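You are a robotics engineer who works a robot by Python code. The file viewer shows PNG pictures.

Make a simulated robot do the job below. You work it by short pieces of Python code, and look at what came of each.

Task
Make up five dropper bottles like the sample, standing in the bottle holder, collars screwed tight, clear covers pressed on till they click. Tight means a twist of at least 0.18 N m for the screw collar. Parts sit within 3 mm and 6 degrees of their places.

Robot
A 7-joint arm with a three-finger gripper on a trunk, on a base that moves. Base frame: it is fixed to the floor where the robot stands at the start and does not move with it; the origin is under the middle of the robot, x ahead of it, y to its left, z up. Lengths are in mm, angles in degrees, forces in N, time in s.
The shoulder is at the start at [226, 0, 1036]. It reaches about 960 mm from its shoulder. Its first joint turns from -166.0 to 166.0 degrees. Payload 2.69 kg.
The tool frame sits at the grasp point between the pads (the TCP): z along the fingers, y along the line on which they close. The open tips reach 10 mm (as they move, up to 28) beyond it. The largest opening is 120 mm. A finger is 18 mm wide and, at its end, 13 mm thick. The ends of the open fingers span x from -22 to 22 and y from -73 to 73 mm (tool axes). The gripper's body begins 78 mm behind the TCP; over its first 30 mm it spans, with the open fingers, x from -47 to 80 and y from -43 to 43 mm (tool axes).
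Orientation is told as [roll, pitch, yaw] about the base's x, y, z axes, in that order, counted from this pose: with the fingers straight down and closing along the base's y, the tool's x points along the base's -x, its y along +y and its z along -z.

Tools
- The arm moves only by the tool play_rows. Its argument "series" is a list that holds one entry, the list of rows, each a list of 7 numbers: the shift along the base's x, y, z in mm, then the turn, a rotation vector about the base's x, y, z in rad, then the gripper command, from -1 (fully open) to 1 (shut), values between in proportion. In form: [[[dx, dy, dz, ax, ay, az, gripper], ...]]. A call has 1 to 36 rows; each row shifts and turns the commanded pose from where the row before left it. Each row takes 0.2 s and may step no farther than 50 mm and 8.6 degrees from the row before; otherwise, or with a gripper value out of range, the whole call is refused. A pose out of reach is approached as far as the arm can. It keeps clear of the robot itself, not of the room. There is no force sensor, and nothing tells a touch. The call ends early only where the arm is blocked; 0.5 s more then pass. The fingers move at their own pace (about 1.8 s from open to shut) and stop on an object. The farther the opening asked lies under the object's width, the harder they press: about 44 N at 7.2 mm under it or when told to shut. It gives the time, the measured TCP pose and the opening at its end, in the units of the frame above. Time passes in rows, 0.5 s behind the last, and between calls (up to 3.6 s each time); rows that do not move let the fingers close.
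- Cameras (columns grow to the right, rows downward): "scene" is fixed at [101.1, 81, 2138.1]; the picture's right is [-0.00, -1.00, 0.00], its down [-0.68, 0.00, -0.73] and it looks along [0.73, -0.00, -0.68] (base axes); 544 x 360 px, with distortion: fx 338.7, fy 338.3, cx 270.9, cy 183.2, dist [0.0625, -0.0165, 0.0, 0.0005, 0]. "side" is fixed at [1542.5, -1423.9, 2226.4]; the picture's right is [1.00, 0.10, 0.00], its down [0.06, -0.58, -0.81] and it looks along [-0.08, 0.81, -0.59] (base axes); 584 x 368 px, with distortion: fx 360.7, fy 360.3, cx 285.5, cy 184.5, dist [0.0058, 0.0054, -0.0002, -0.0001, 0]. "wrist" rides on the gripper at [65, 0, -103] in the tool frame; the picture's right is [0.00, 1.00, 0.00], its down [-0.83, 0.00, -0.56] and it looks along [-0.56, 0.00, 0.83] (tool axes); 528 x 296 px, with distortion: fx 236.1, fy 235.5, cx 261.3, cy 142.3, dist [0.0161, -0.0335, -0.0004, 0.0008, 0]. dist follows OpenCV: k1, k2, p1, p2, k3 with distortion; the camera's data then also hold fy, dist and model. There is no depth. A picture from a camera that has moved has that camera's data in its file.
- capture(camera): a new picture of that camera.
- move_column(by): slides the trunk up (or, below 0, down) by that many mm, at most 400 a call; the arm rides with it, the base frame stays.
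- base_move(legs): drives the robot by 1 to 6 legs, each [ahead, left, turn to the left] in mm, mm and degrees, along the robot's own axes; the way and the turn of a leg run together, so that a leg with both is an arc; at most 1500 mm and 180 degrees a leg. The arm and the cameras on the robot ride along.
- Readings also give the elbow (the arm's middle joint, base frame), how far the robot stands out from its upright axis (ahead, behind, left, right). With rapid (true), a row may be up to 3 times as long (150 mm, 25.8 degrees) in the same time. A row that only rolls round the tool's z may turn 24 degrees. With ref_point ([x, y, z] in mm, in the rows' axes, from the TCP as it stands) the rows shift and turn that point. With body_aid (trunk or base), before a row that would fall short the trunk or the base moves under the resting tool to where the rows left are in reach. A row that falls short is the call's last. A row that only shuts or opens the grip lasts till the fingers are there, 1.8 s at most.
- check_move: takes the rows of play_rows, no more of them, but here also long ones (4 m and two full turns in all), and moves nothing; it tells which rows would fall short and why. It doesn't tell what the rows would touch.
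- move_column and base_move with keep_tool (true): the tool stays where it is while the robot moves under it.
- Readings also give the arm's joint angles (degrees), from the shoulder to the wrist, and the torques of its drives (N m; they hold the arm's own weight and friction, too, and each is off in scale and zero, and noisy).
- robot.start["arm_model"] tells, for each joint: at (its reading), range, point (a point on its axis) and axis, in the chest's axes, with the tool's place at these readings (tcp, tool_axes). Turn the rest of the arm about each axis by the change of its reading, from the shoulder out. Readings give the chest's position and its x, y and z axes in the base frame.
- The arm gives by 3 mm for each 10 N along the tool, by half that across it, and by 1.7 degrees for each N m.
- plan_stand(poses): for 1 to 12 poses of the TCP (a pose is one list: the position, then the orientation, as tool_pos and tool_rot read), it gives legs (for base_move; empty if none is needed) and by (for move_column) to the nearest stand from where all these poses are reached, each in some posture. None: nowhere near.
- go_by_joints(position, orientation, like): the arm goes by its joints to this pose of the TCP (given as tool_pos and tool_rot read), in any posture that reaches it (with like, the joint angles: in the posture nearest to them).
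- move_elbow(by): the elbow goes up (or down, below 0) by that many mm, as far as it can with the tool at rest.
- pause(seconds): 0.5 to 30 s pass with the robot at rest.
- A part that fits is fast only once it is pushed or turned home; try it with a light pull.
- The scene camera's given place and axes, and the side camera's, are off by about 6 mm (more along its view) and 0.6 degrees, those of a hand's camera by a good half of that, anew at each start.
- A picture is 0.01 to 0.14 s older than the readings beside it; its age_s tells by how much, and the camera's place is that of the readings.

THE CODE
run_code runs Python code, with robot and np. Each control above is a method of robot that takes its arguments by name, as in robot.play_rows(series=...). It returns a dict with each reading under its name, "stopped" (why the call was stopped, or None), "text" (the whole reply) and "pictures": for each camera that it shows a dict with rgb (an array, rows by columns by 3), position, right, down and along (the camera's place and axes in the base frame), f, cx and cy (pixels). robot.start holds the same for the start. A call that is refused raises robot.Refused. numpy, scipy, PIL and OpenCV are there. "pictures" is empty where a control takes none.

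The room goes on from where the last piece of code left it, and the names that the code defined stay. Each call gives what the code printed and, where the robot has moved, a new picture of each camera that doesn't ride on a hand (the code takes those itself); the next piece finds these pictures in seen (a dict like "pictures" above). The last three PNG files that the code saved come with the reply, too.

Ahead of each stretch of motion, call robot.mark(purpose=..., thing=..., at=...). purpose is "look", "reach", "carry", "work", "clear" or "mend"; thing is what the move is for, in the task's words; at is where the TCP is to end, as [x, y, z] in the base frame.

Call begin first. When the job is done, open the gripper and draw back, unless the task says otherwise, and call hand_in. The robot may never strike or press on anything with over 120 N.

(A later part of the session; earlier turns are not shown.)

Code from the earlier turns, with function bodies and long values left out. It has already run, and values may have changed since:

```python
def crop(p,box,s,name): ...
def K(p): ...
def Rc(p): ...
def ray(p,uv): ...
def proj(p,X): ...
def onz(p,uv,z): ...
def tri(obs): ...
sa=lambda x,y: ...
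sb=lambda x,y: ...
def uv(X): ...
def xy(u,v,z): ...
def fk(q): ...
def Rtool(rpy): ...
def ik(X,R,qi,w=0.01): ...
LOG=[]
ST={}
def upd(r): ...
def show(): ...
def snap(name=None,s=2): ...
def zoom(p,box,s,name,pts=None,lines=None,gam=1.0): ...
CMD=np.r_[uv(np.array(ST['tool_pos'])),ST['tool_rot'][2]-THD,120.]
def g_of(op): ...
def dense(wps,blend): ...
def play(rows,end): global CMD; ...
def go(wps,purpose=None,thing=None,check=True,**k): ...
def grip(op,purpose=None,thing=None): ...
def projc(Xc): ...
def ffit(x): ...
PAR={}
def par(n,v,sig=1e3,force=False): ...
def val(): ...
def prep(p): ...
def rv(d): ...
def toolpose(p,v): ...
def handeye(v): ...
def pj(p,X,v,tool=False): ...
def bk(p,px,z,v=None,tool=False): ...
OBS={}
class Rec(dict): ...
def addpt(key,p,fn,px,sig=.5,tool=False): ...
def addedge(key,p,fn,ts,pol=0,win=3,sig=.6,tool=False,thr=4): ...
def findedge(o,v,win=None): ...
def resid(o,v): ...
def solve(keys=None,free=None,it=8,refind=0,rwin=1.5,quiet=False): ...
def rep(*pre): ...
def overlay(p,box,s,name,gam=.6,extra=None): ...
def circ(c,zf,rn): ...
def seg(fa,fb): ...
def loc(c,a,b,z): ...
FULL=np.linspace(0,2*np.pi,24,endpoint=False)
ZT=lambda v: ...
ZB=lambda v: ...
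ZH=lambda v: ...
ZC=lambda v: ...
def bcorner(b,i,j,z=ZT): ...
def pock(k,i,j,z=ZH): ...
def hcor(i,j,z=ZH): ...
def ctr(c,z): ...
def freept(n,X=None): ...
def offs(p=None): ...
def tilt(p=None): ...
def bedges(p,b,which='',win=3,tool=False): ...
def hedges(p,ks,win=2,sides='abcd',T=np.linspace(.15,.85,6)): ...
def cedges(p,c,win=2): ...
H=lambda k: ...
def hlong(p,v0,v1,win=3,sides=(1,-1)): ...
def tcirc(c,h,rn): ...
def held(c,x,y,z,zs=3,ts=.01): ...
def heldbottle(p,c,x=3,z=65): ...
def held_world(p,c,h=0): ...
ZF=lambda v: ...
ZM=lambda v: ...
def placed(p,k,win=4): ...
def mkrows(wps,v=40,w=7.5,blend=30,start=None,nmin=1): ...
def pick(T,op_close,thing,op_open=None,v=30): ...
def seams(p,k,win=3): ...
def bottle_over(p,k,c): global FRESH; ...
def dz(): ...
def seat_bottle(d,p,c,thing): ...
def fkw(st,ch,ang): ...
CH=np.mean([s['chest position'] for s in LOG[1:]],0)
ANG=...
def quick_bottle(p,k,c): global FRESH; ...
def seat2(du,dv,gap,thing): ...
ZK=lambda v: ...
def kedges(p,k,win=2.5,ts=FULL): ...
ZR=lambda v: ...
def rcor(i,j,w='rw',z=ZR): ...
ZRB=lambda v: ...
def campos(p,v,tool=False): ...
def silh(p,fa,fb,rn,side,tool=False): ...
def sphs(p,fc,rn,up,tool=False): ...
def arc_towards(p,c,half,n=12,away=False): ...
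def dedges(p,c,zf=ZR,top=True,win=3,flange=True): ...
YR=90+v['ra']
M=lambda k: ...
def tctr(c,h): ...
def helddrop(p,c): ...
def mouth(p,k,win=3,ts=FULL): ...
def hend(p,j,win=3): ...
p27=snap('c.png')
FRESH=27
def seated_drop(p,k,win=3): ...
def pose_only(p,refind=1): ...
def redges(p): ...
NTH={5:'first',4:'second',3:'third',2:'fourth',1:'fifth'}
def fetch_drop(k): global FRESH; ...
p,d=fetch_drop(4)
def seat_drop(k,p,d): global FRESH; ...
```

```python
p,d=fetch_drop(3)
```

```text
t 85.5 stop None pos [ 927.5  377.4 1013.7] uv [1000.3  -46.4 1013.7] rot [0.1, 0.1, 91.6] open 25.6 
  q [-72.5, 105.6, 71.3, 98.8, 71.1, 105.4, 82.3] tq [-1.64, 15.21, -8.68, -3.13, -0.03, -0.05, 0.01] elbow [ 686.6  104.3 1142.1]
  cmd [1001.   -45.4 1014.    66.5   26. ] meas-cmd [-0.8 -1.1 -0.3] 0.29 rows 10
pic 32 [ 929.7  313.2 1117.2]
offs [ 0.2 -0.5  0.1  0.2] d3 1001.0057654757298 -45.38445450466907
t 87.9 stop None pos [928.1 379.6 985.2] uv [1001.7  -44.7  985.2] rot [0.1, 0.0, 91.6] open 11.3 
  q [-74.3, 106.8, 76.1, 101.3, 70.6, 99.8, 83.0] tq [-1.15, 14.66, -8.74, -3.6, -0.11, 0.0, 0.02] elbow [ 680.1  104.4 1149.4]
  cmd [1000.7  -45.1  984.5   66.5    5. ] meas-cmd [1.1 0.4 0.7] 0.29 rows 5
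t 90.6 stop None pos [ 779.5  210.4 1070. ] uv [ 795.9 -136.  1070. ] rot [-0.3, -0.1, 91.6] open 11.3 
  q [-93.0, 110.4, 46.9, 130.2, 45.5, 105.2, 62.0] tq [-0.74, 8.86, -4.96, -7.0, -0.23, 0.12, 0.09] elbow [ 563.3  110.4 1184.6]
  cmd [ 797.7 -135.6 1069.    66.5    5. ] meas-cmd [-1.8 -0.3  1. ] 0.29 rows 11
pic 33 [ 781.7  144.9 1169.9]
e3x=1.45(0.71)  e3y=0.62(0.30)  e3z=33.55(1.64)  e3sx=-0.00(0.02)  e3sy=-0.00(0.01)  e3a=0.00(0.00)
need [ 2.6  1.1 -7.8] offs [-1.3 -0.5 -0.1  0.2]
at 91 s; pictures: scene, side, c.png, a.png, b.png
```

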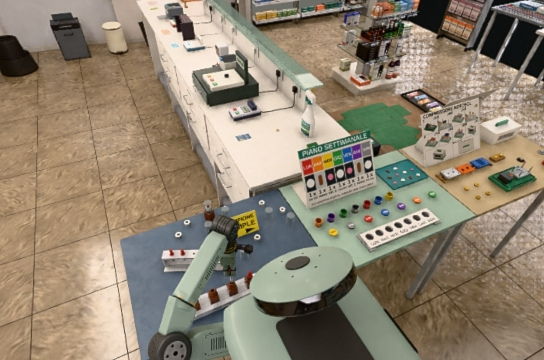

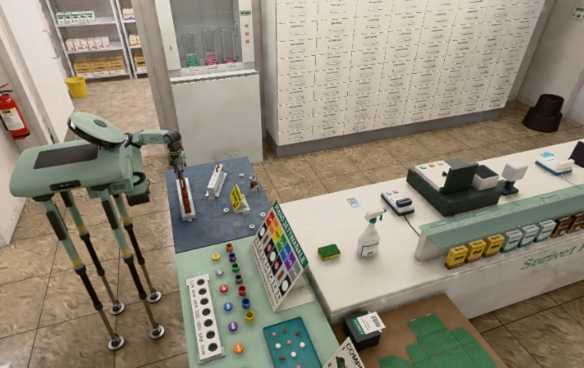

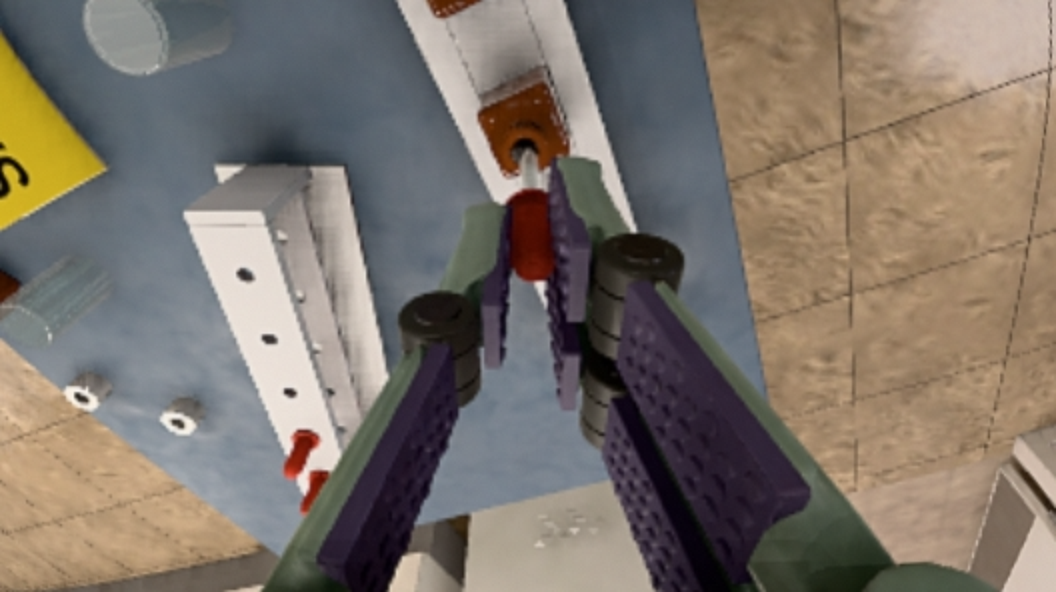

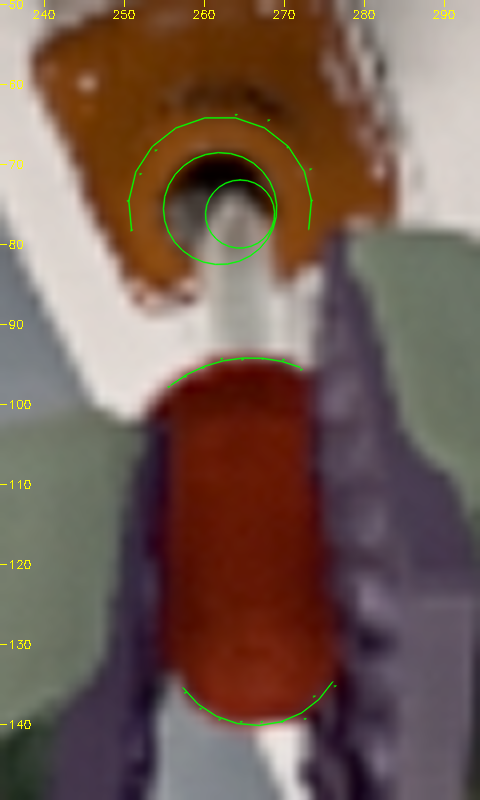

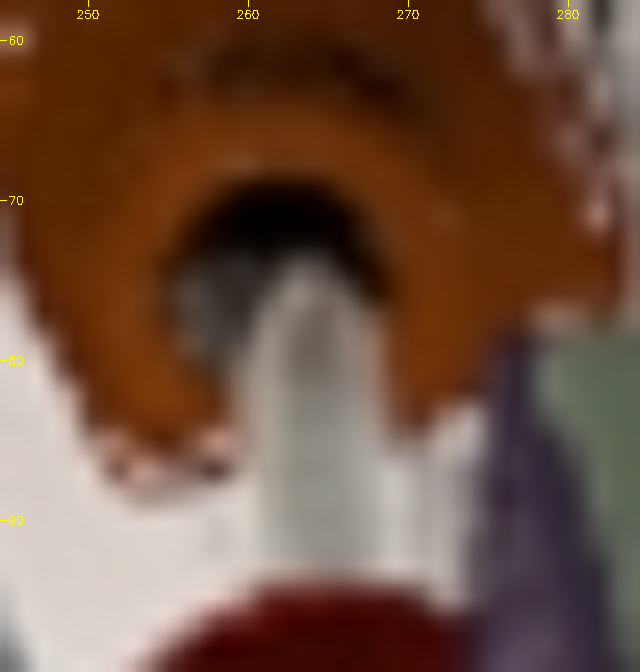

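```python
ok=seat_drop(3,p,d-[.3,0,0])
if ok: p,d=fetch_drop(2)
```

```text
t 91.9 stop None pos [ 784.1  212.9 1030.4] uv [ 801.1 -135.6 1030.4] rot [-0.2, 0.0, 91.6] open 11.3 
  q [-92.9, 107.5, 51.2, 134.6, 49.8, 102.3, 61.3] tq [-1.51, 9.29, -5.54, -6.59, -0.1, 0.01, 0.07] elbow [ 563.   120.  1168.4]
  cmd [ 799.2 -134.8 1031.7   66.5    5. ] meas-cmd [ 1.9 -0.8 -1.3] 0.29 rows 5
pic 34 [ 784.6  147.  1132. ]
flange need [ -0.4   0.2 -29.1] [ 0.4 -0.3 -1.5  0.1]
t 93.2 stop None pos [ 781.   213.6 1001.7] uv [ 798.6 -133.7 1001.7] rot [-0.3, 0.0, 91.6] open 11.3 
  q [-93.8, 105.7, 54.5, 138.0, 53.0, 99.8, 61.1] tq [-1.62, 8.74, -4.06, -4.17, -0.34, 0.43, 0.07] elbow [ 561.1  126.5 1153.8]
  cmd [ 798.8 -134.7 1000.7   66.5    5. ] meas-cmd [-0.2  1.   1. ] 0.29 rows 4
t 93.9 stop None pos [781.3 213.5 999.9] uv [ 798.8 -133.9  999.9] rot [0.1, -0.1, 91.7] open 25.6 
  q [-93.6, 105.8, 54.9, 138.0, 53.0, 99.8, 61.0] tq [-1.05, 9.69, -5.92, -6.04, -0.17, 0.06, 0.05] elbow [ 562.2  127.2 1156.2]
  cmd [ 798.8 -134.7 1000.7   66.5   26. ] meas-cmd [ 0.   0.8 -0.8] 0.39 rows 1
pic 35 [ 782.5  147.9 1101.9]
m3u=798.18(0.17)  m3v=-135.93(0.37)  n3u=797.17(0.14)  n3v=-135.63(0.34)  n3dz=2.25(0.65)
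t 96.4 stop None pos [ 926.6  426.6 1012.4] uv [1020.1   -1.4 1012.4] rot [0.0, 0.0, 91.7] open 25.6 
  q [-72.5, 105.6, 73.6, 91.6, 73.4, 105.4, 90.0] tq [-1.85, 15.49, -8.68, -2.83, -0.04, -0.04, -0.02] elbow [ 689.2  103.3 1143.7]
  cmd [1019.1   -4.1 1014.    66.5   26. ] meas-cmd [ 1.   2.7 -1.6] 0.39 rows 10
pic 36 [ 929.4  361.8 1115. ]
offs [ 1.1  2.3 -1.5  0.2] d2 1019.0867435555795 -4.069343696962157
t 98.8 stop None pos [925.9 424.4 982.6] uv [1018.5   -3.1  982.6] rot [0.0, -0.1, 91.7] open 10.7 
  q [-73.7, 105.1, 77.1, 94.5, 73.7, 101.3, 89.5] tq [-1.22, 15.6, -8.57, -3.33, -0.09, 0.04, 0.04] elbow [ 681.1  106.  1140.4]
  cmd [1018.2   -5.5  984.5   66.5    5. ] meas-cmd [ 0.3  2.3 -1.9] 0.39 rows 5
t 101.4 stop None pos [ 750.3  280.8 1069.5] uv [ 798.9  -59.8 1069.5] rot [-0.1, -0.2, 91.6] open 10.7 
  q [-103.6, 110.4, 51.0, 125.2, 49.5, 106.2, 78.7] tq [-0.8, 10.33, -5.73, -6.58, -0.22, 0.13, 0.09] elbow [ 504.2  112.  1181.9]
  cmd [ 798.3  -59.6 1069.    66.5    5. ] meas-cmd [ 0.6 -0.2  0.5] 0.29 rows 11
pic 37 [ 751.7  215.  1171.7]
e2x=0.64(0.71)  e2y=0.57(0.30)  e2z=32.44(1.60)  e2sx=-0.01(0.02)  e2sy=0.00(0.01)  e2a=0.00(0.00)
need [ 1.1  0.2 -9.5] offs [0.1 0.  0.5 0.2]
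at 101 s; pictures: scene, side, c.png, a.png, b.png
```

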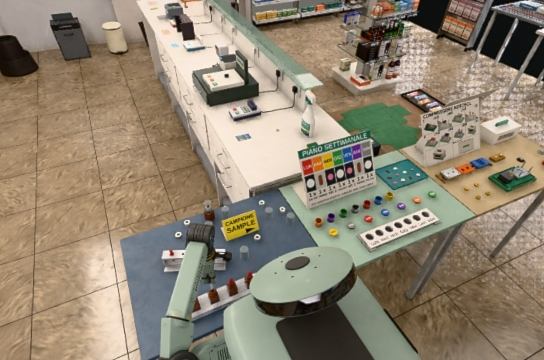

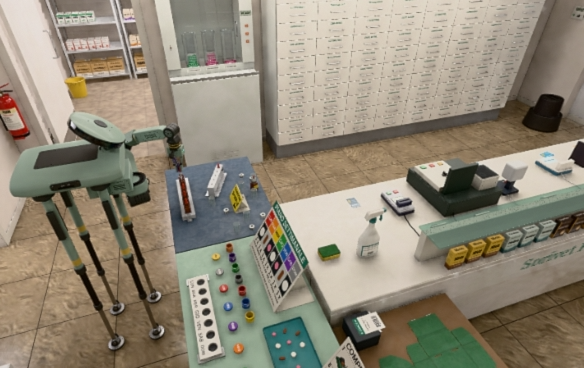

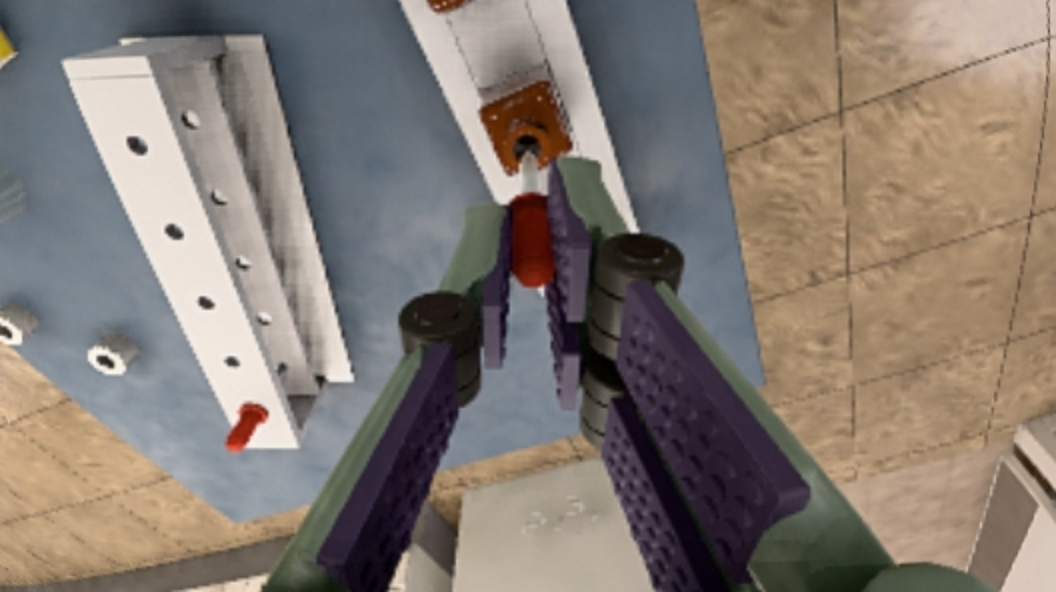

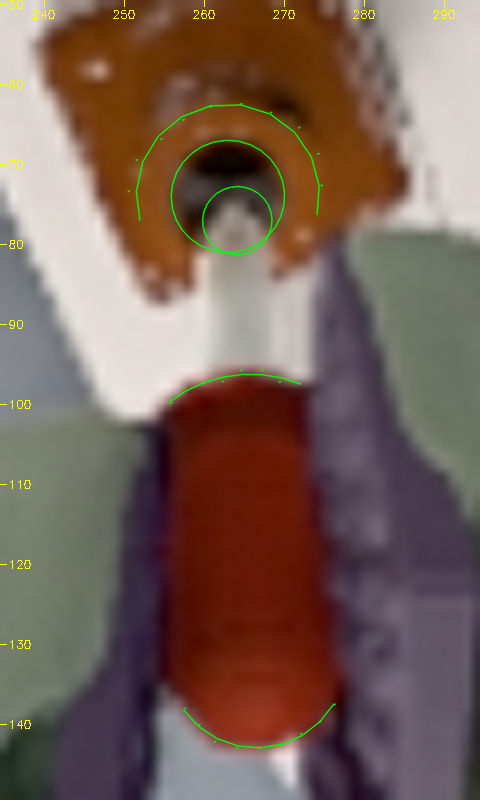

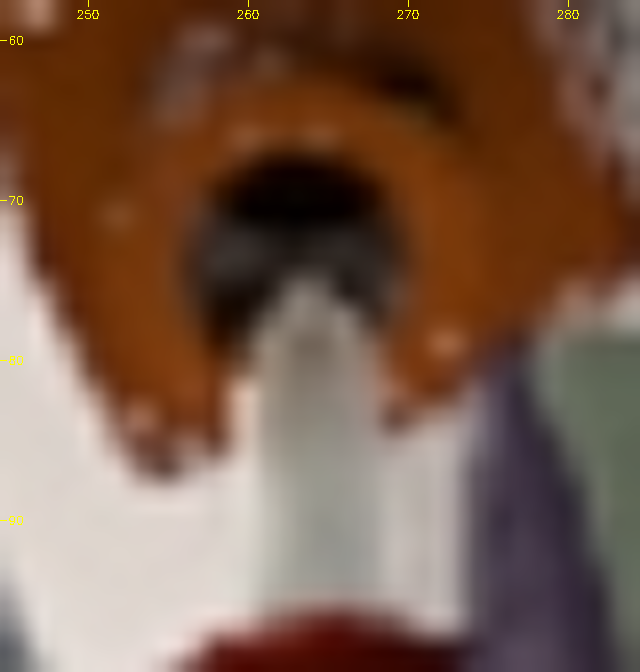

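```python
ok=seat_drop(2,p,d)
if ok: p,d=fetch_drop(1)
```

```text
t 102.7 stop None pos [ 749.3  280.7 1029.4] uv [ 797.9  -59.5 1029.4] rot [0.0, 0.0, 91.7] open 10.7 
  q [-103.9, 107.2, 54.9, 129.9, 53.5, 103.4, 77.7] tq [-1.14, 10.04, -6.08, -5.78, -0.1, -0.04, -0.03] elbow [ 500.   119.8 1161.5]
  cmd [ 799.3  -59.4 1030.6   66.5    5. ] meas-cmd [-1.3 -0.1 -1.2] 0.39 rows 5
pic 38 [ 752.6  215.9 1132.5]
flange need [  1.1  -0.3 -29.8] [-0.7  0.1 -0.8  0.2]
t 103.8 stop None pos [ 751.   281.5 1000.9] uv [ 799.8  -59.5 1000.9] rot [0.0, 0.0, 91.7] open 10.7 
  q [-104.3, 105.5, 58.7, 132.9, 56.9, 100.6, 77.4] tq [-1.55, 9.42, -5.88, -5.09, -0.04, -0.03, 0.04] elbow [ 496.2  123.  1150. ]
  cmd [799.9 -59.7 999.6  66.5   5. ] meas-cmd [-0.   0.2  1.3] 0.39 rows 4
t 104.6 stop None pos [750.9 281.7 999.6] uv [799.8 -59.2 999.6] rot [0.0, 0.0, 91.7] open 25.5 
  q [-104.3, 105.4, 58.8, 133.1, 57.0, 100.6, 77.4] tq [-1.03, 9.95, -6.26, -5.6, -0.17, 0.04, 0.06] elbow [ 499.   122.4 1149.8]
  cmd [799.9 -59.7 999.6  66.5  26. ] meas-cmd [-0.   0.4 -0. ] 0.39 rows 1
pic 39 [ 753.5  217.6 1101.3]
m2u=798.79(0.17)  m2v=-59.94(0.39)  n2u=798.67(0.14)  n2v=-61.26(0.34)  n2dz=3.03(0.64)
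t 107.0 stop None pos [ 924.1  469.5 1013.2] uv [1035.8   38.6 1013.2] rot [0.1, 0.0, 91.7] open 25.5 
  q [-72.1, 108.5, 78.4, 83.6, 72.4, 103.1, 98.2] tq [-1.48, 17.01, -8.69, -2.76, -0.02, -0.1, -0.01] elbow [ 692.2   94.7 1156.7]
  cmd [1037.2   37.2 1014.    66.5   26. ] meas-cmd [-1.4  1.4 -0.8] 0.39 rows 10
pic 40 [ 924.6  404.4 1116.1]
offs [-1.1  1.7 -0.2  0.2] d1 1037.1608452270038 37.173003859311535
t 109.2 stop None pos [925.2 469.7 983.4] uv [1036.9   38.3  983.4] rot [0.0, 0.0, 91.7] open 11.0 
  q [-72.8, 106.3, 80.0, 86.3, 74.1, 100.6, 97.1] tq [-1.33, 16.89, -8.81, -3.03, -0.1, 0.02, 0.02] elbow [ 688.5  101.  1140.6]
  cmd [1037.6   36.1  984.5   66.5    5. ] meas-cmd [-0.7  2.2 -1.1] 0.39 rows 5
t 111.9 stop None pos [ 715.7  351.9 1067.9] uv [ 797.3   19.2 1067.9] rot [0.0, -0.1, 91.7] open 11.0 
  q [-110.2, 110.4, 56.9, 118.4, 55.1, 106.4, 94.0] tq [-0.44, 11.2, -6.53, -5.69, -0.2, 0.14, 0.01] elbow [ 466.9  106.  1181.2]
  cmd [ 797.6   15.  1069.    66.5    5. ] meas-cmd [-0.3  4.2 -1.1] 0.39 rows 11
pic 41 [ 718.2  287.  1168.7]
e1x=0.90(0.71)  e1y=0.55(0.31)  e1z=32.49(1.60)  e1sx=-0.01(0.02)  e1sy=0.01(0.01)  e1a=0.00(0.00)
need [ 0.9 -4.3 -7.4] offs [ 0.3  5.  -1.5  0.3]
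at 112 s; pictures: scene, side, c.png, a.png, b.png
```

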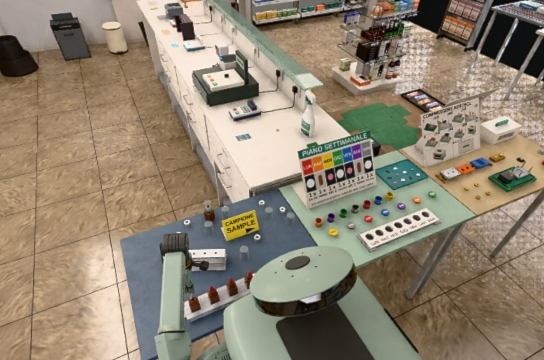

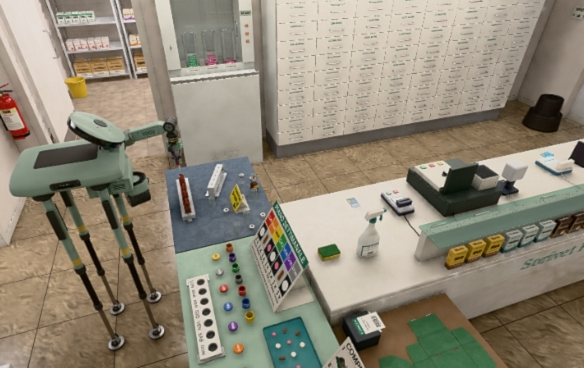

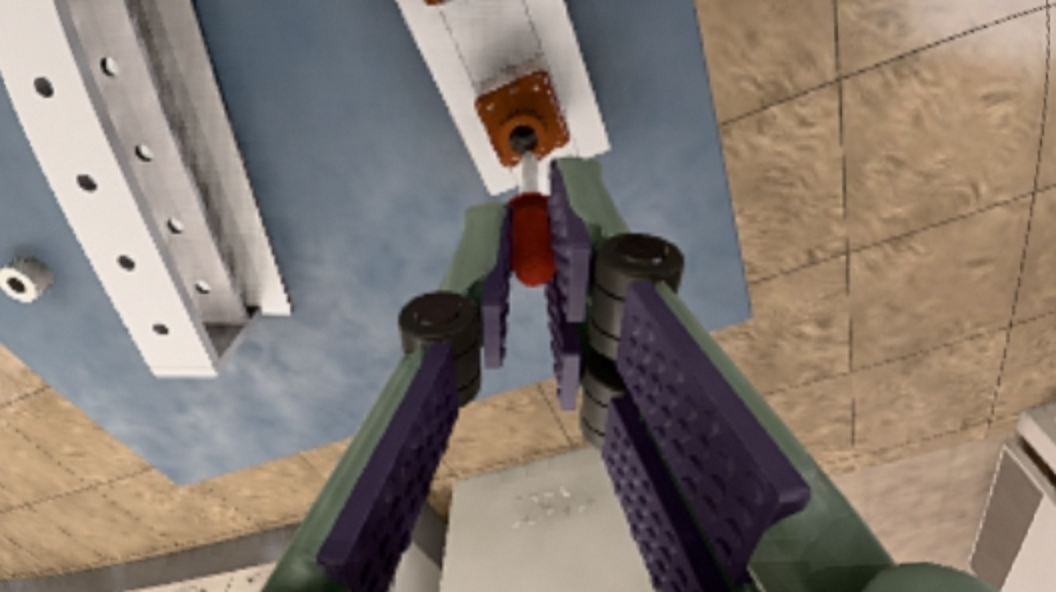

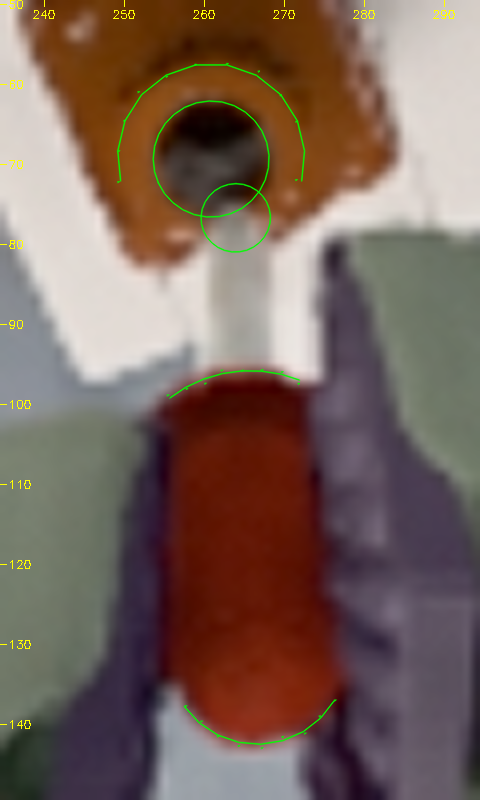

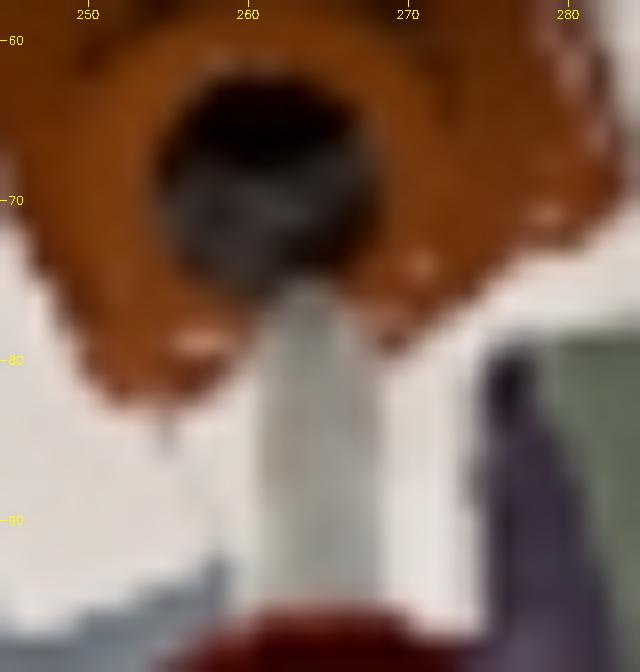

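```python
ok=seat_drop(1,p,d+[0,-1.3,0])
for s in LOG[-22:]:
    m=uv(np.array(s['tool_pos']));c=s['cmd'];f=fkw(s,CH,ANG);print(s['time'],c[:3],'m-c',m-c[:3],'fk-c',f-c[:3])
```

```text
t 113.3 stop None pos [ 718.2  347.4 1029.4] uv [ 797.7   14.1 1029.4] rot [0.0, -0.1, 91.7] open 11.0 
  q [-110.5, 107.5, 60.0, 123.5, 58.1, 103.5, 92.1] tq [-1.7, 10.5, -7.15, -5.46, -0.08, 0.13, 0.07] elbow [ 463.4  107.3 1164. ]
  cmd [ 798.5   11.9 1030.7   66.5    5. ] meas-cmd [-0.8  2.2 -1.3] 0.39 rows 5
pic 42 [ 720.6  282.5 1132. ]
flange need [  1.6   1.2 -29.5] [-1.1  2.1 -1.1  0.2]
t 114.6 stop None pos [719.3 348.  999.9] uv [798.9  14.2 999.9] rot [0.0, -0.1, 91.7] open 11.0 
  q [-110.9, 105.9, 63.1, 126.0, 61.0, 101.0, 91.8] tq [-1.55, 10.16, -6.13, -4.5, -0.04, -0.1, -0.01] elbow [ 461.7  116.2 1152.3]
  cmd [799.4  14.  999.7  66.5   5. ] meas-cmd [-0.5  0.2  0.2] 0.39 rows 4
t 115.3 stop None pos [719.9 347.5 999.2] uv [799.3  13.5 999.2] rot [0.0, 0.0, 91.7] open 25.5 
  q [-110.9, 105.8, 63.3, 126.1, 61.1, 100.9, 91.8] tq [-1.17, 11.0, -6.82, -4.99, -0.1, 0.07, 0.05] elbow [ 461.7  116.2 1152.3]
  cmd [799.4  14.  999.7  66.5  26. ] meas-cmd [-0.2 -0.5 -0.5] 0.39 rows 1
pic 43 [ 720.7  283.9 1101.8]
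m1u=798.10(0.20)  m1v=14.70(0.45)  n1u=797.46(0.14)  n1v=11.98(0.33)  n1dz=2.87(0.64)
80.0 [ 795.7 -209.9 1069. ] m-c [-1.3  2.7 -1.7] fk-c [-0.2  1.6  0.3]
81.3 [ 796.4 -211.1 1030.6] m-c [-1.1  1.  -0.1] fk-c [0.9 0.5 0.2]
82.4 [ 796.4 -210.9  999.6] m-c [-0.3 -0.3  0.6] fk-c [ 0.6 -0.2  1.1]
83.1 [ 796.4 -210.9  999.6] m-c [-1.  -0.1 -1.9] fk-c [-0.   0.4 -0. ]
85.5 [1001.   -45.4 1014. ] m-c [-0.8 -1.1 -0.3] fk-c [ 0.7 -1.2  0.5]
87.9 [1000.7  -45.1  984.5] m-c [1.1 0.4 0.7] fk-c [0.7 0.4 0.8]
90.6 [ 797.7 -135.6 1069. ] m-c [-1.8 -0.3  1. ] fk-c [-0.7 -0.8 -1.1]
91.9 [ 799.2 -134.8 1031.7] m-c [ 1.9 -0.8 -1.3] fk-c [ 1.  -0.8 -2.1]
93.2 [ 798.8 -134.7 1000.7] m-c [-0.2  1.   1. ] fk-c [0.2 0.3 0.5]
93.9 [ 798.8 -134.7 1000.7] m-c [ 0.   0.8 -0.8] fk-c [ 0.1 -0.  -1.1]
96.4 [1019.1   -4.1 1014. ] m-c [ 1.   2.7 -1.6] fk-c [ 1.1  1.9 -1.9]
98.8 [1018.2   -5.5  984.5] m-c [ 0.3  2.3 -1.9] fk-c [ 1.3  1.8 -2.6]
101.4 [ 798.3  -59.6 1069. ] m-c [ 0.6 -0.2  0.5] fk-c [ 0.5 -0.7  1.2]
102.7 [ 799.3  -59.4 1030.6] m-c [-1.3 -0.1 -1.2] fk-c [-0.2 -0.1 -0.2]
103.8 [799.9 -59.7 999.6] m-c [-0.   0.2  1.3] fk-c [1.1 0.8 0.4]
104.6 [799.9 -59.7 999.6] m-c [-0.   0.4 -0. ] fk-c [ 0.5  0.5 -0.8]
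107.0 [1037.2   37.2 1014. ] m-c [-1.4  1.4 -0.8] fk-c [-0.6  1.5 -1. ]
109.2 [1037.6   36.1  984.5] m-c [-0.7  2.2 -1.1] fk-c [-0.2  1.7 -0.9]
111.9 [ 797.6   15.  1069. ] m-c [-0.3  4.2 -1.1] fk-c [ 1.3  4.4 -2.9]
113.3 [ 798.5   11.9 1030.7] m-c [-0.8  2.2 -1.3] fk-c [-0.7  1.3 -3.3]
114.6 [799.4  14.  999.7] m-c [-0.5  0.2  0.2] fk-c [0.  0.7 0.6]
115.3 [799.4  14.  999.7] m-c [-0.2 -0.5 -0.5] fk-c [-0.   0.6 -0.9]
at 115 s; pictures: scene, side, d.png
```

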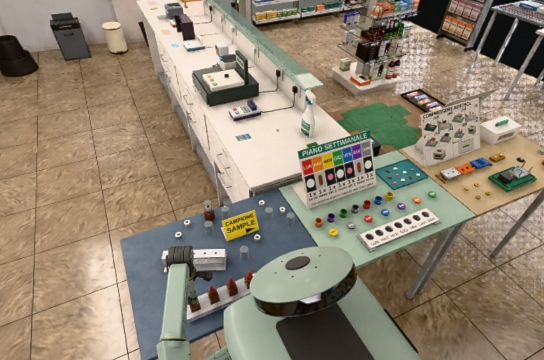

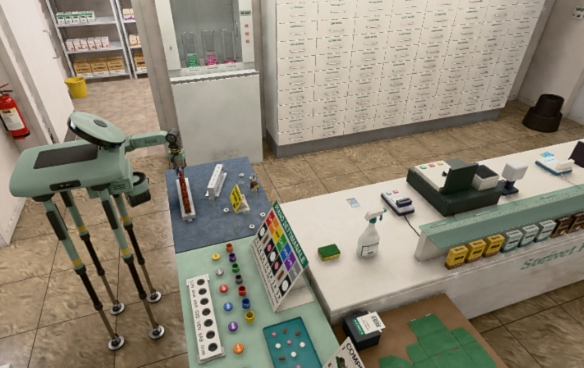

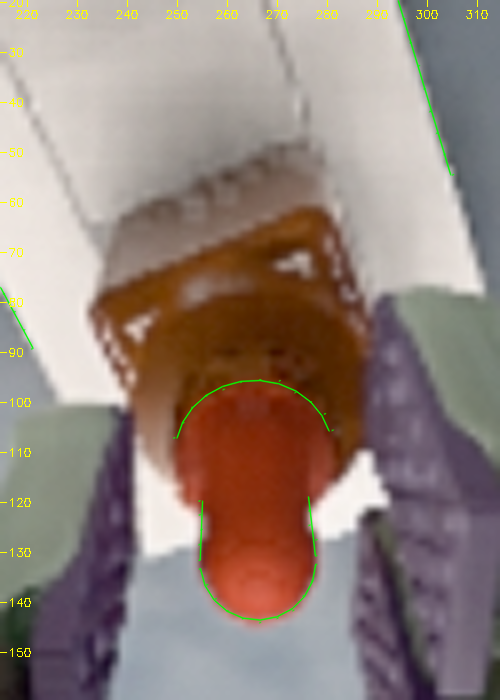

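```python
for n in ('s1','s2','s3','s4'): print(n,[round(PAR[n+a][0],1) for a in 'uvz'])
v=val()
r=go([(CMD[0],CMD[1],1046,CMD[3]),(1110,-10,1035,165,46),(v['c1u'],v['c1v'],995,188,46),(v['c1u'],v['c1v'],960,190,46)],'reach','first collar',blend=[12,40,20],v=42,w=8.3)
p44=snap('c.png');prep(p44);FRESH=44
cedges(p44,'c1',4);pose_only(p44);overlay(p44,(200,20,330,160),6,'b.png',gam=1);print(offs(),tilt())
```

```text
s1 [np.float64(1047.6), np.float64(-363.5), np.float64(884.1)]
s2 [np.float64(1099.3), np.float64(-363.0), np.float64(971.0)]
s3 [np.float64(1133.1), np.float64(-366.0), np.float64(884.6)]
s4 [np.float64(1065.1), np.float64(-343.0), np.float64(892.6)]
t 119.3 stop None pos [1068.5  478.3  958.5] uv [1170.6  -14.   958.5] rot [0.1, -0.2, -144.9] open 46.0 
  q [-47.1, 108.5, 95.5, 56.9, 71.3, 95.7, -19.7] tq [-1.52, 21.48, -7.05, -3.32, -0.16, -0.13, 0.04] elbow [ 812.6   12.3 1149.1]
  cmd [1171.4  -14.8  960.   190.    46. ] meas-cmd [-0.8  0.8 -1.5] 0.3 rows 18
pic 44 [1121.6  516.4 1060.3]
[ 0.1  0.5 -1.7  0.3] [-0.2 -0.3]
at 119 s; pictures: scene, side, c.png, b.png
```

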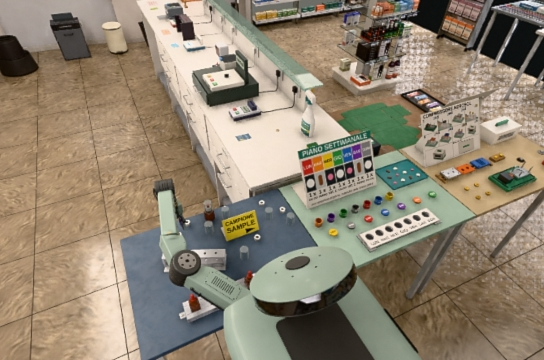

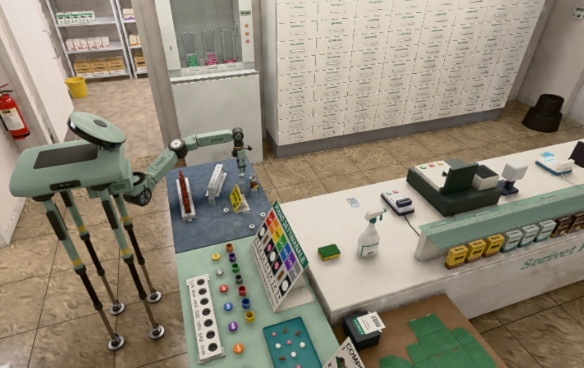

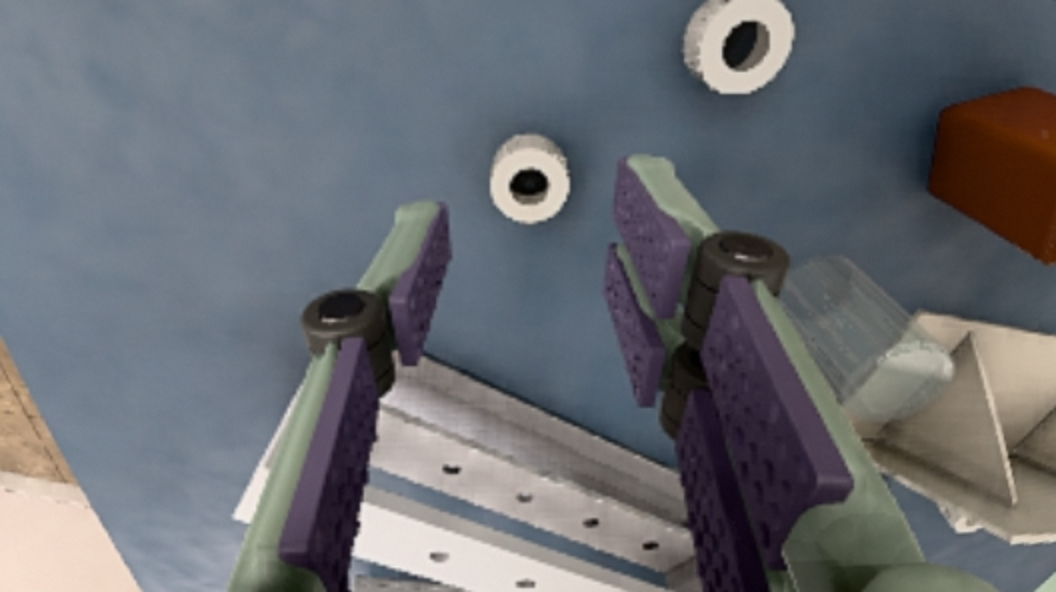

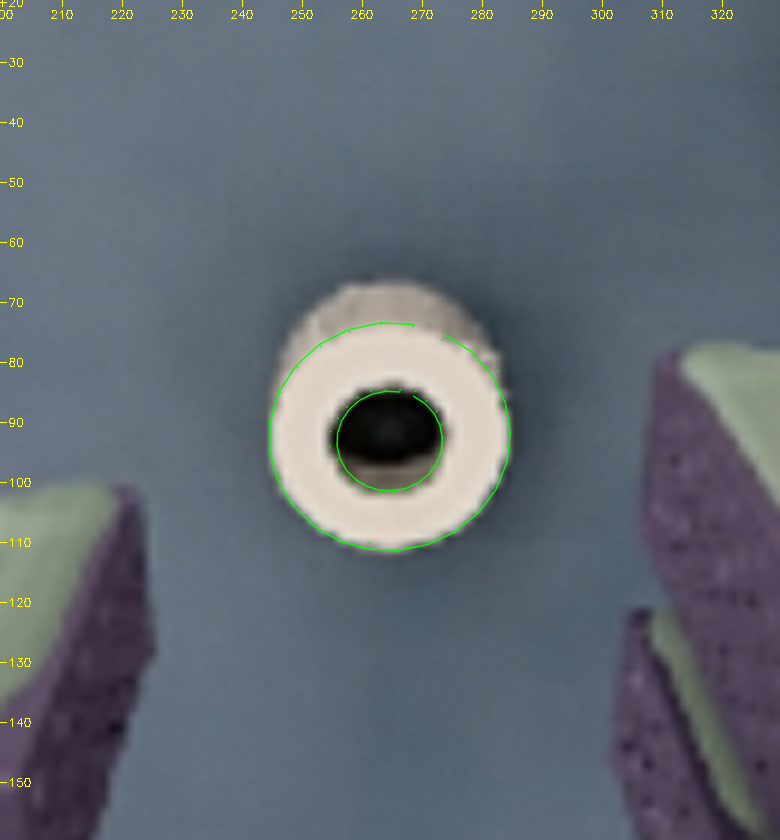

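```python
for k in list(OBS):
    if k[1][0]=='c' and k[1].endswith('ri') and k[0]!=44: del OBS[k]
PAR['cri'][0]=6.7
cedges(p44,'c1');addedge('c2ro',p44,circ('c2',ZC,'cro'),arc_towards(p44,'c2',1.5,away=True)-.3,pol=-1,win=3)
del OBS[(44,'c1ri')];addedge('c1ri',p44,circ('c1',ZC,'cri'),arc_towards(p44,'c1',1.8),pol=1,win=2)
addedge('c1bot',p44,circ('c1',ZT,'cro'),arc_towards(p44,'c1',1.),pol=0,win=2)
addpt('ra',p44,rcor(1,1),(116.3,258.3),1)
solve(refind=1);rep('rx','ry','rz','tx','ty','tz','zt','c*','fz*','p44*');o=offs(p44);print(o)
v=val()
pick(np.array([v['c1u']-.5*o[0],v['c1v']-.5*o[1],914.3,190]),23.5,'first collar',42,v=22)
p45=snap('c.png');zoom(p45,(200,60,330,190),6,'b.png')
```

```text
bad {(0, 'f3'): 1.07, (1, 'f7'): 0.85, (0, 'b1A'): 0.8, (1, 'b2A'): 1.18, (1, 'b5A'): 0.81, (2, 'b2m'): 0.99, (8, 'hl-1'): 0.96, (12, 'k4m'): 1.24, (16, 'k4m'): 1.06, (9, 'k5top'): 0.84, (13, 'rb'): 0.91, (13, 'rf'): 1.34, (23, 'd4fl'): 0.98, (44, 'ra'): 19.36}
rx=0.01(0.03)  ry=-0.21(0.03)  rz=0.18(0.03)  tx=-1.82(0.29)  ty=-2.48(0.12)  tz=7.46(0.67)  fz0=9.62(0.59)  fz1=25.66(0.65)  zt=881.52(0.70)  cH=15.17(0.32)  cro=14.02(0.04)  cri=6.57(0.14)  c1u=1170.95(0.35)  c1v=-14.63(0.33)  c2u=1226.39(0.39)  c2v=-69.45(0.34)  c3u=1004.65(0.25)  c3v=-333.67(0.26)  c4u=1192.01(0.48)  c4v=-441.12(0.40)  c5u=1106.87(0.92)  c5v=-515.91(0.55)  p44x=0.33(0.38)  p44rx=-0.01(0.06)  p44y=-0.07(0.36)  p44ry=-0.01(0.06)  p44z=0.00(0.40)  p44rz=-0.01(0.06)
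[-0.1  0.7 -1.6  0.3]
t 121.3 stop None pos [1068.7  480.   913.8] uv [1171.5  -12.5  913.8] rot [0.1, -0.2, -144.9] open 25.9 
  q [-48.2, 105.4, 97.0, 60.1, 73.1, 91.8, -21.1] tq [-0.71, 20.56, -7.11, -3.59, -0.14, 0.06, 0.07] elbow [ 813.3   22.6 1126.2]
  cmd [1171.   -15.   914.3  190.    23.5] meas-cmd [ 0.5  2.5 -0.5] 0.3 rows 6
pic 45 [1121.2  516.6 1015.3]
at 121 s; pictures: scene, side, c.png, b.png
```

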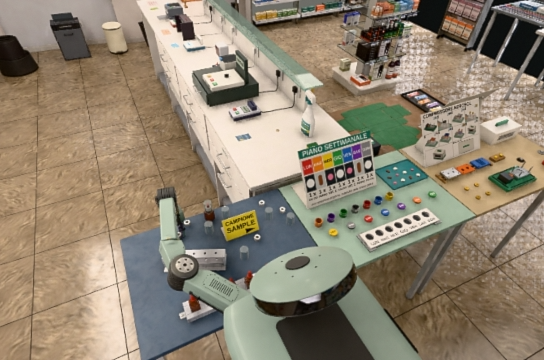

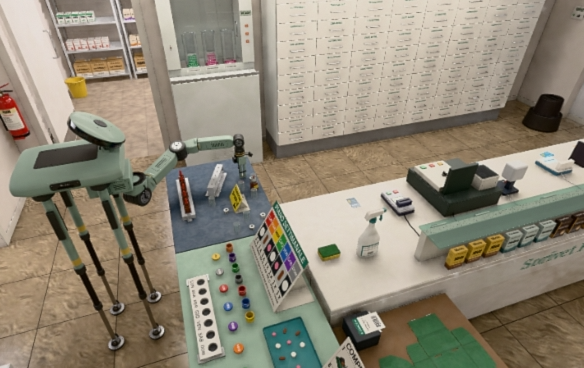

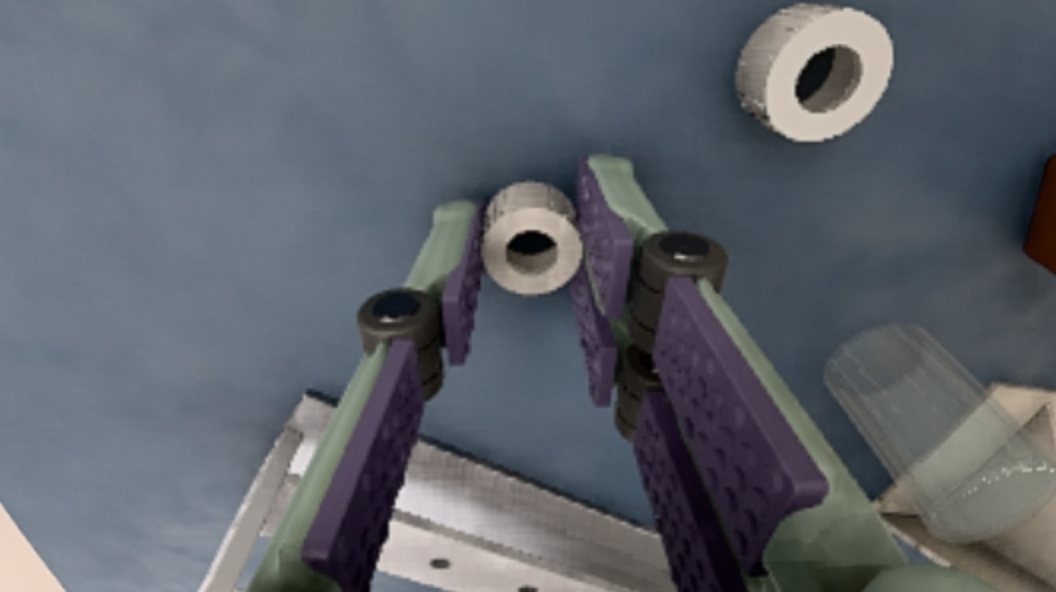

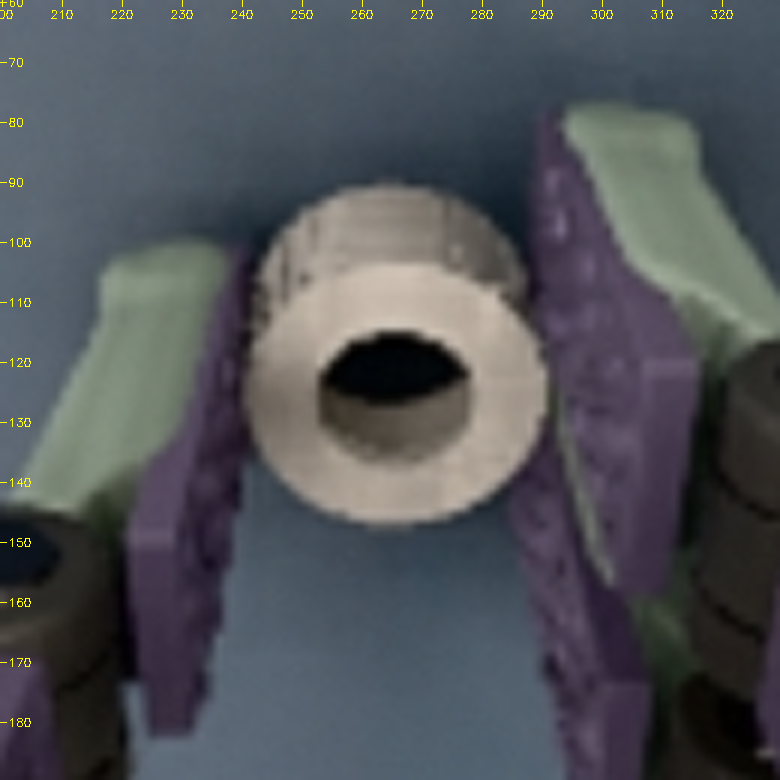

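```python
del OBS[(44,'ra')]
PAR['cri'][0]=7
def heldcollar(p,c,z=32.5):
    prep(p);held(c,0,.3,z,2,.01)
    addedge(c+'ro',p,tcirc(c,lambda v:v['cH'],'cro'),np.r_[np.linspace(-1.2,1.2,9),np.linspace(1.8,4.5,10)],pol=-1,win=3,tool=True)
    addedge(c+'ri',p,tcirc(c,lambda v:v['cH'],'cri'),FULL,pol=1,win=3,tool=True)
    addedge(c+'bot',p,tcirc(c,lambda v:0,'cro'),np.linspace(-1,1,9),pol=0,win=3,tool=True)
heldcollar(p45,'g1');FRESH=45;cedges(p45,'c2');solve(refind=2,quiet=True);rep('g1*','cH','cr*','zt')
m=M(1)
r=go([(CMD[0],CMD[1],1015,CMD[3]+15),(1050,-5,1050,235),(m[0],m[1],1056,312),(m[0],m[1],1039,318)],'carry','first collar',blend=[40,40,14],v=42,w=8.3)
p46=snap('c.png');prep(p46);print(ST["joints allow a turn about the tool's z of"])
```

```text
zt=881.23(0.65)  cH=15.79(0.29)  cro=13.96(0.04)  cri=6.98(0.05)  g1x=-1.07(0.37)  g1y=0.19(0.16)  g1z=32.99(0.86)  g1sx=-0.02(0.01)  g1sy=0.00(0.01)  g1a=0.00(0.00)
t 125.4 stop None pos [ 716.2  347.5 1037.7] uv [ 795.9   15.  1037.7] rot [-0.1, 0.0, -16.9] open 25.9 
  q [-112.1, 110.5, 59.9, 122.3, 55.8, 102.2, -157.4] tq [-0.96, 10.21, -7.11, -5.86, 0.01, -0.03, 0.04] elbow [ 455.7  102.  1177.6]
  cmd [ 798.    14.3 1039.   318.    23.5] meas-cmd [-2.1  0.8 -1.3] 0.3 rows 18
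pic 46 [ 655.   365.2 1141.1]
[330.0, 0.0]
at 125 s; pictures: scene, side, c.png
```

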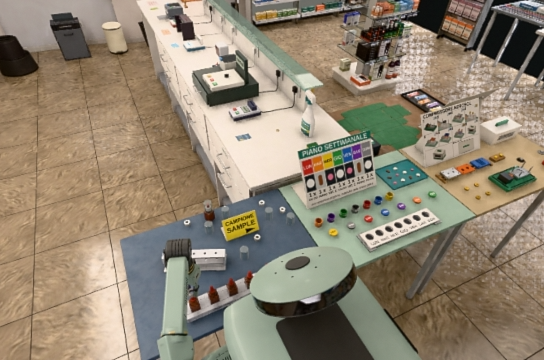

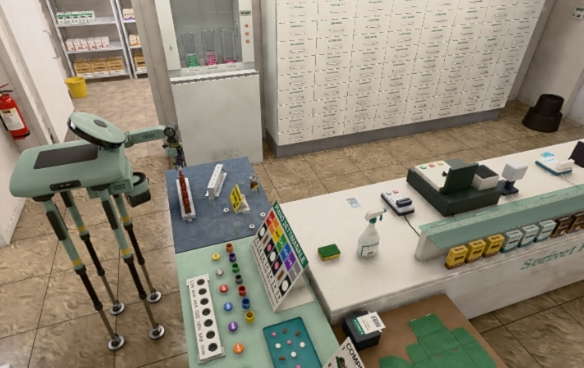

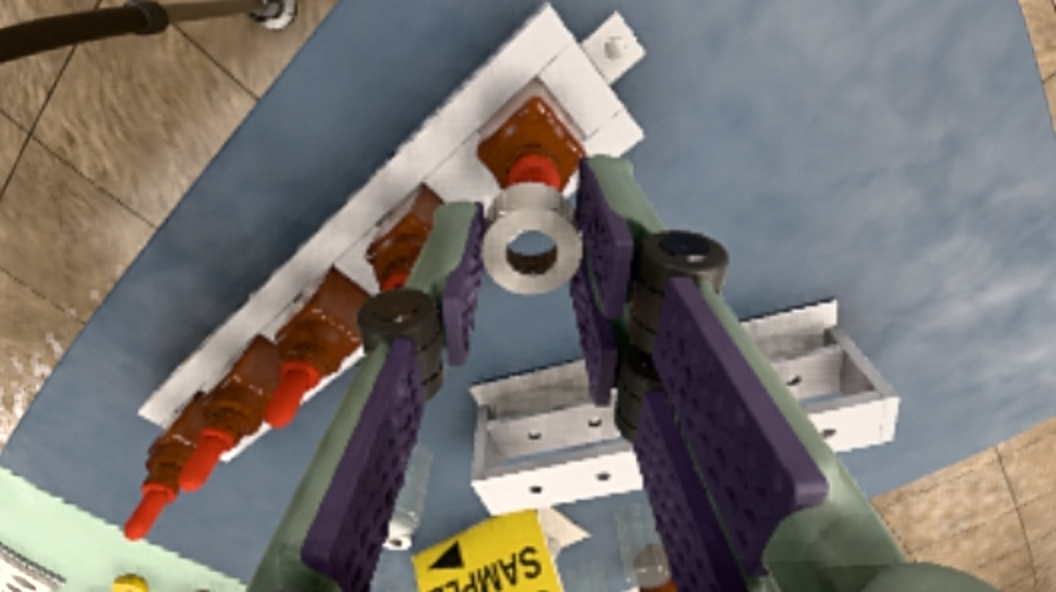

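```python
FRESH=46
def hseg(p,key,i,v0,v1,n=8,win=4): addedge(key,p,seg(loc('h',lambda v:i*v['hw'],v0,ZH),loc('h',lambda v:i*v['hw'],v1,ZH)),np.linspace(0,1,n),win=win)
hseg(p46,'hA',-1,185,-185,24);hseg(p46,'hB',1,188,165,5);hend(p46,1,4)
addpt('hc1',p46,hcor(-1,-1),(68.5,206),1)
pose_only(p46,2)
for k in (3,4,5): dedges(p46,f'n{k}',(lambda k:lambda v:ZM(v)+v[f'n{k}dz'])(k),win=3)
dedges(p46,'n1',lambda v:ZM(v)+v['n1dz'],top=False);del OBS[(46,'n1s1')],OBS[(46,'n1s-1')]
heldcollar(p46,'g1b')
solve(refind=2);rep('rx','ry','rz','tx','ty','tz','zt','n*','m*','g1*','p46*','hu','hv','ha','hH','hf','bH')
print('collar',held_world(p46,'g1b'),M(1),offs(p46),tilt(p46))
overlay(p46,(50,0,340,280),4,'a.png',gam=.8);overlay(p46,(225,30,310,155),9,'b.png',gam=.8)
```

```text
bad {(0, 'f3'): 1.06, (0, 'f9'): 0.83, (1, 'f7'): 0.85, (1, 'b2A'): 1.01, (1, 'b5A'): 0.85, (2, 'b2m'): 1.06, (8, 'hl-1'): 0.96, (12, 'k4m'): 1.24, (16, 'k4m'): 0.9, (9, 'k5top'): 0.84, (13, 'rb'): 0.83, (13, 'rf'): 1.04, (23, 'd4fl'): 0.99, (46, 'n4tp'): 0.95}
rx=0.03(0.03)  ry=-0.24(0.03)  rz=0.16(0.03)  tx=-1.65(0.26)  ty=-2.55(0.11)  tz=7.05(0.61)  zt=881.09(0.62)  bH=80.62(0.26)  hu=797.47(0.13)  hv=-135.82(0.22)  ha=-0.41(0.03)  hH=25.77(0.35)  hf=6.19(0.27)  m1u=798.00(0.15)  m1v=14.29(0.30)  m2u=798.65(0.14)  m2v=-60.27(0.27)  m3u=798.05(0.14)  m3v=-136.17(0.27)  m4u=796.09(0.16)  m4v=-210.29(0.27)  m5u=796.35(0.19)  m5v=-286.27(0.29)  n5u=797.13(0.20)  n5v=-284.83(0.34)  n5dz=-0.27(0.39)  n4u=795.04(0.19)  n4v=-212.61(0.50)  n4dz=2.54(0.43)  n3u=797.38(0.18)  n3v=-134.37(0.44)  n3dz=0.18(0.45)  n2u=798.66(0.24)  n2v=-60.85(0.67)  n2dz=2.30(0.77)  n1u=797.38(0.22)  n1v=11.64(0.33)  n1dz=2.85(0.64)  g1x=-1.14(0.35)  g1y=0.18(0.16)  g1z=33.16(0.82)  g1sx=-0.01(0.01)  g1sy=0.00(0.01)  g1a=0.00(0.00)  p46x=-0.01(0.25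)  p46rx=-0.04(0.06)  p46y=-0.15(0.36)  p46ry=-0.04(0.06)  p46z=0.25(0.39)  p46rz=0.00(0.04)  g1bx=-1.61(0.37)  g1by=0.26(0.16)  g1bz=33.82(0.83)  g1bsx=-0.01(0.01)  g1bsy=0.00(0.01)  g1ba=0.00(0.00)
collar [ 797.1   13.5 1004.7] [798.   14.3 967.9] [-2.2  0.2 -0.5  0.2] [-0.  -0.1]
at 125 s; pictures: a.png, b.png
```

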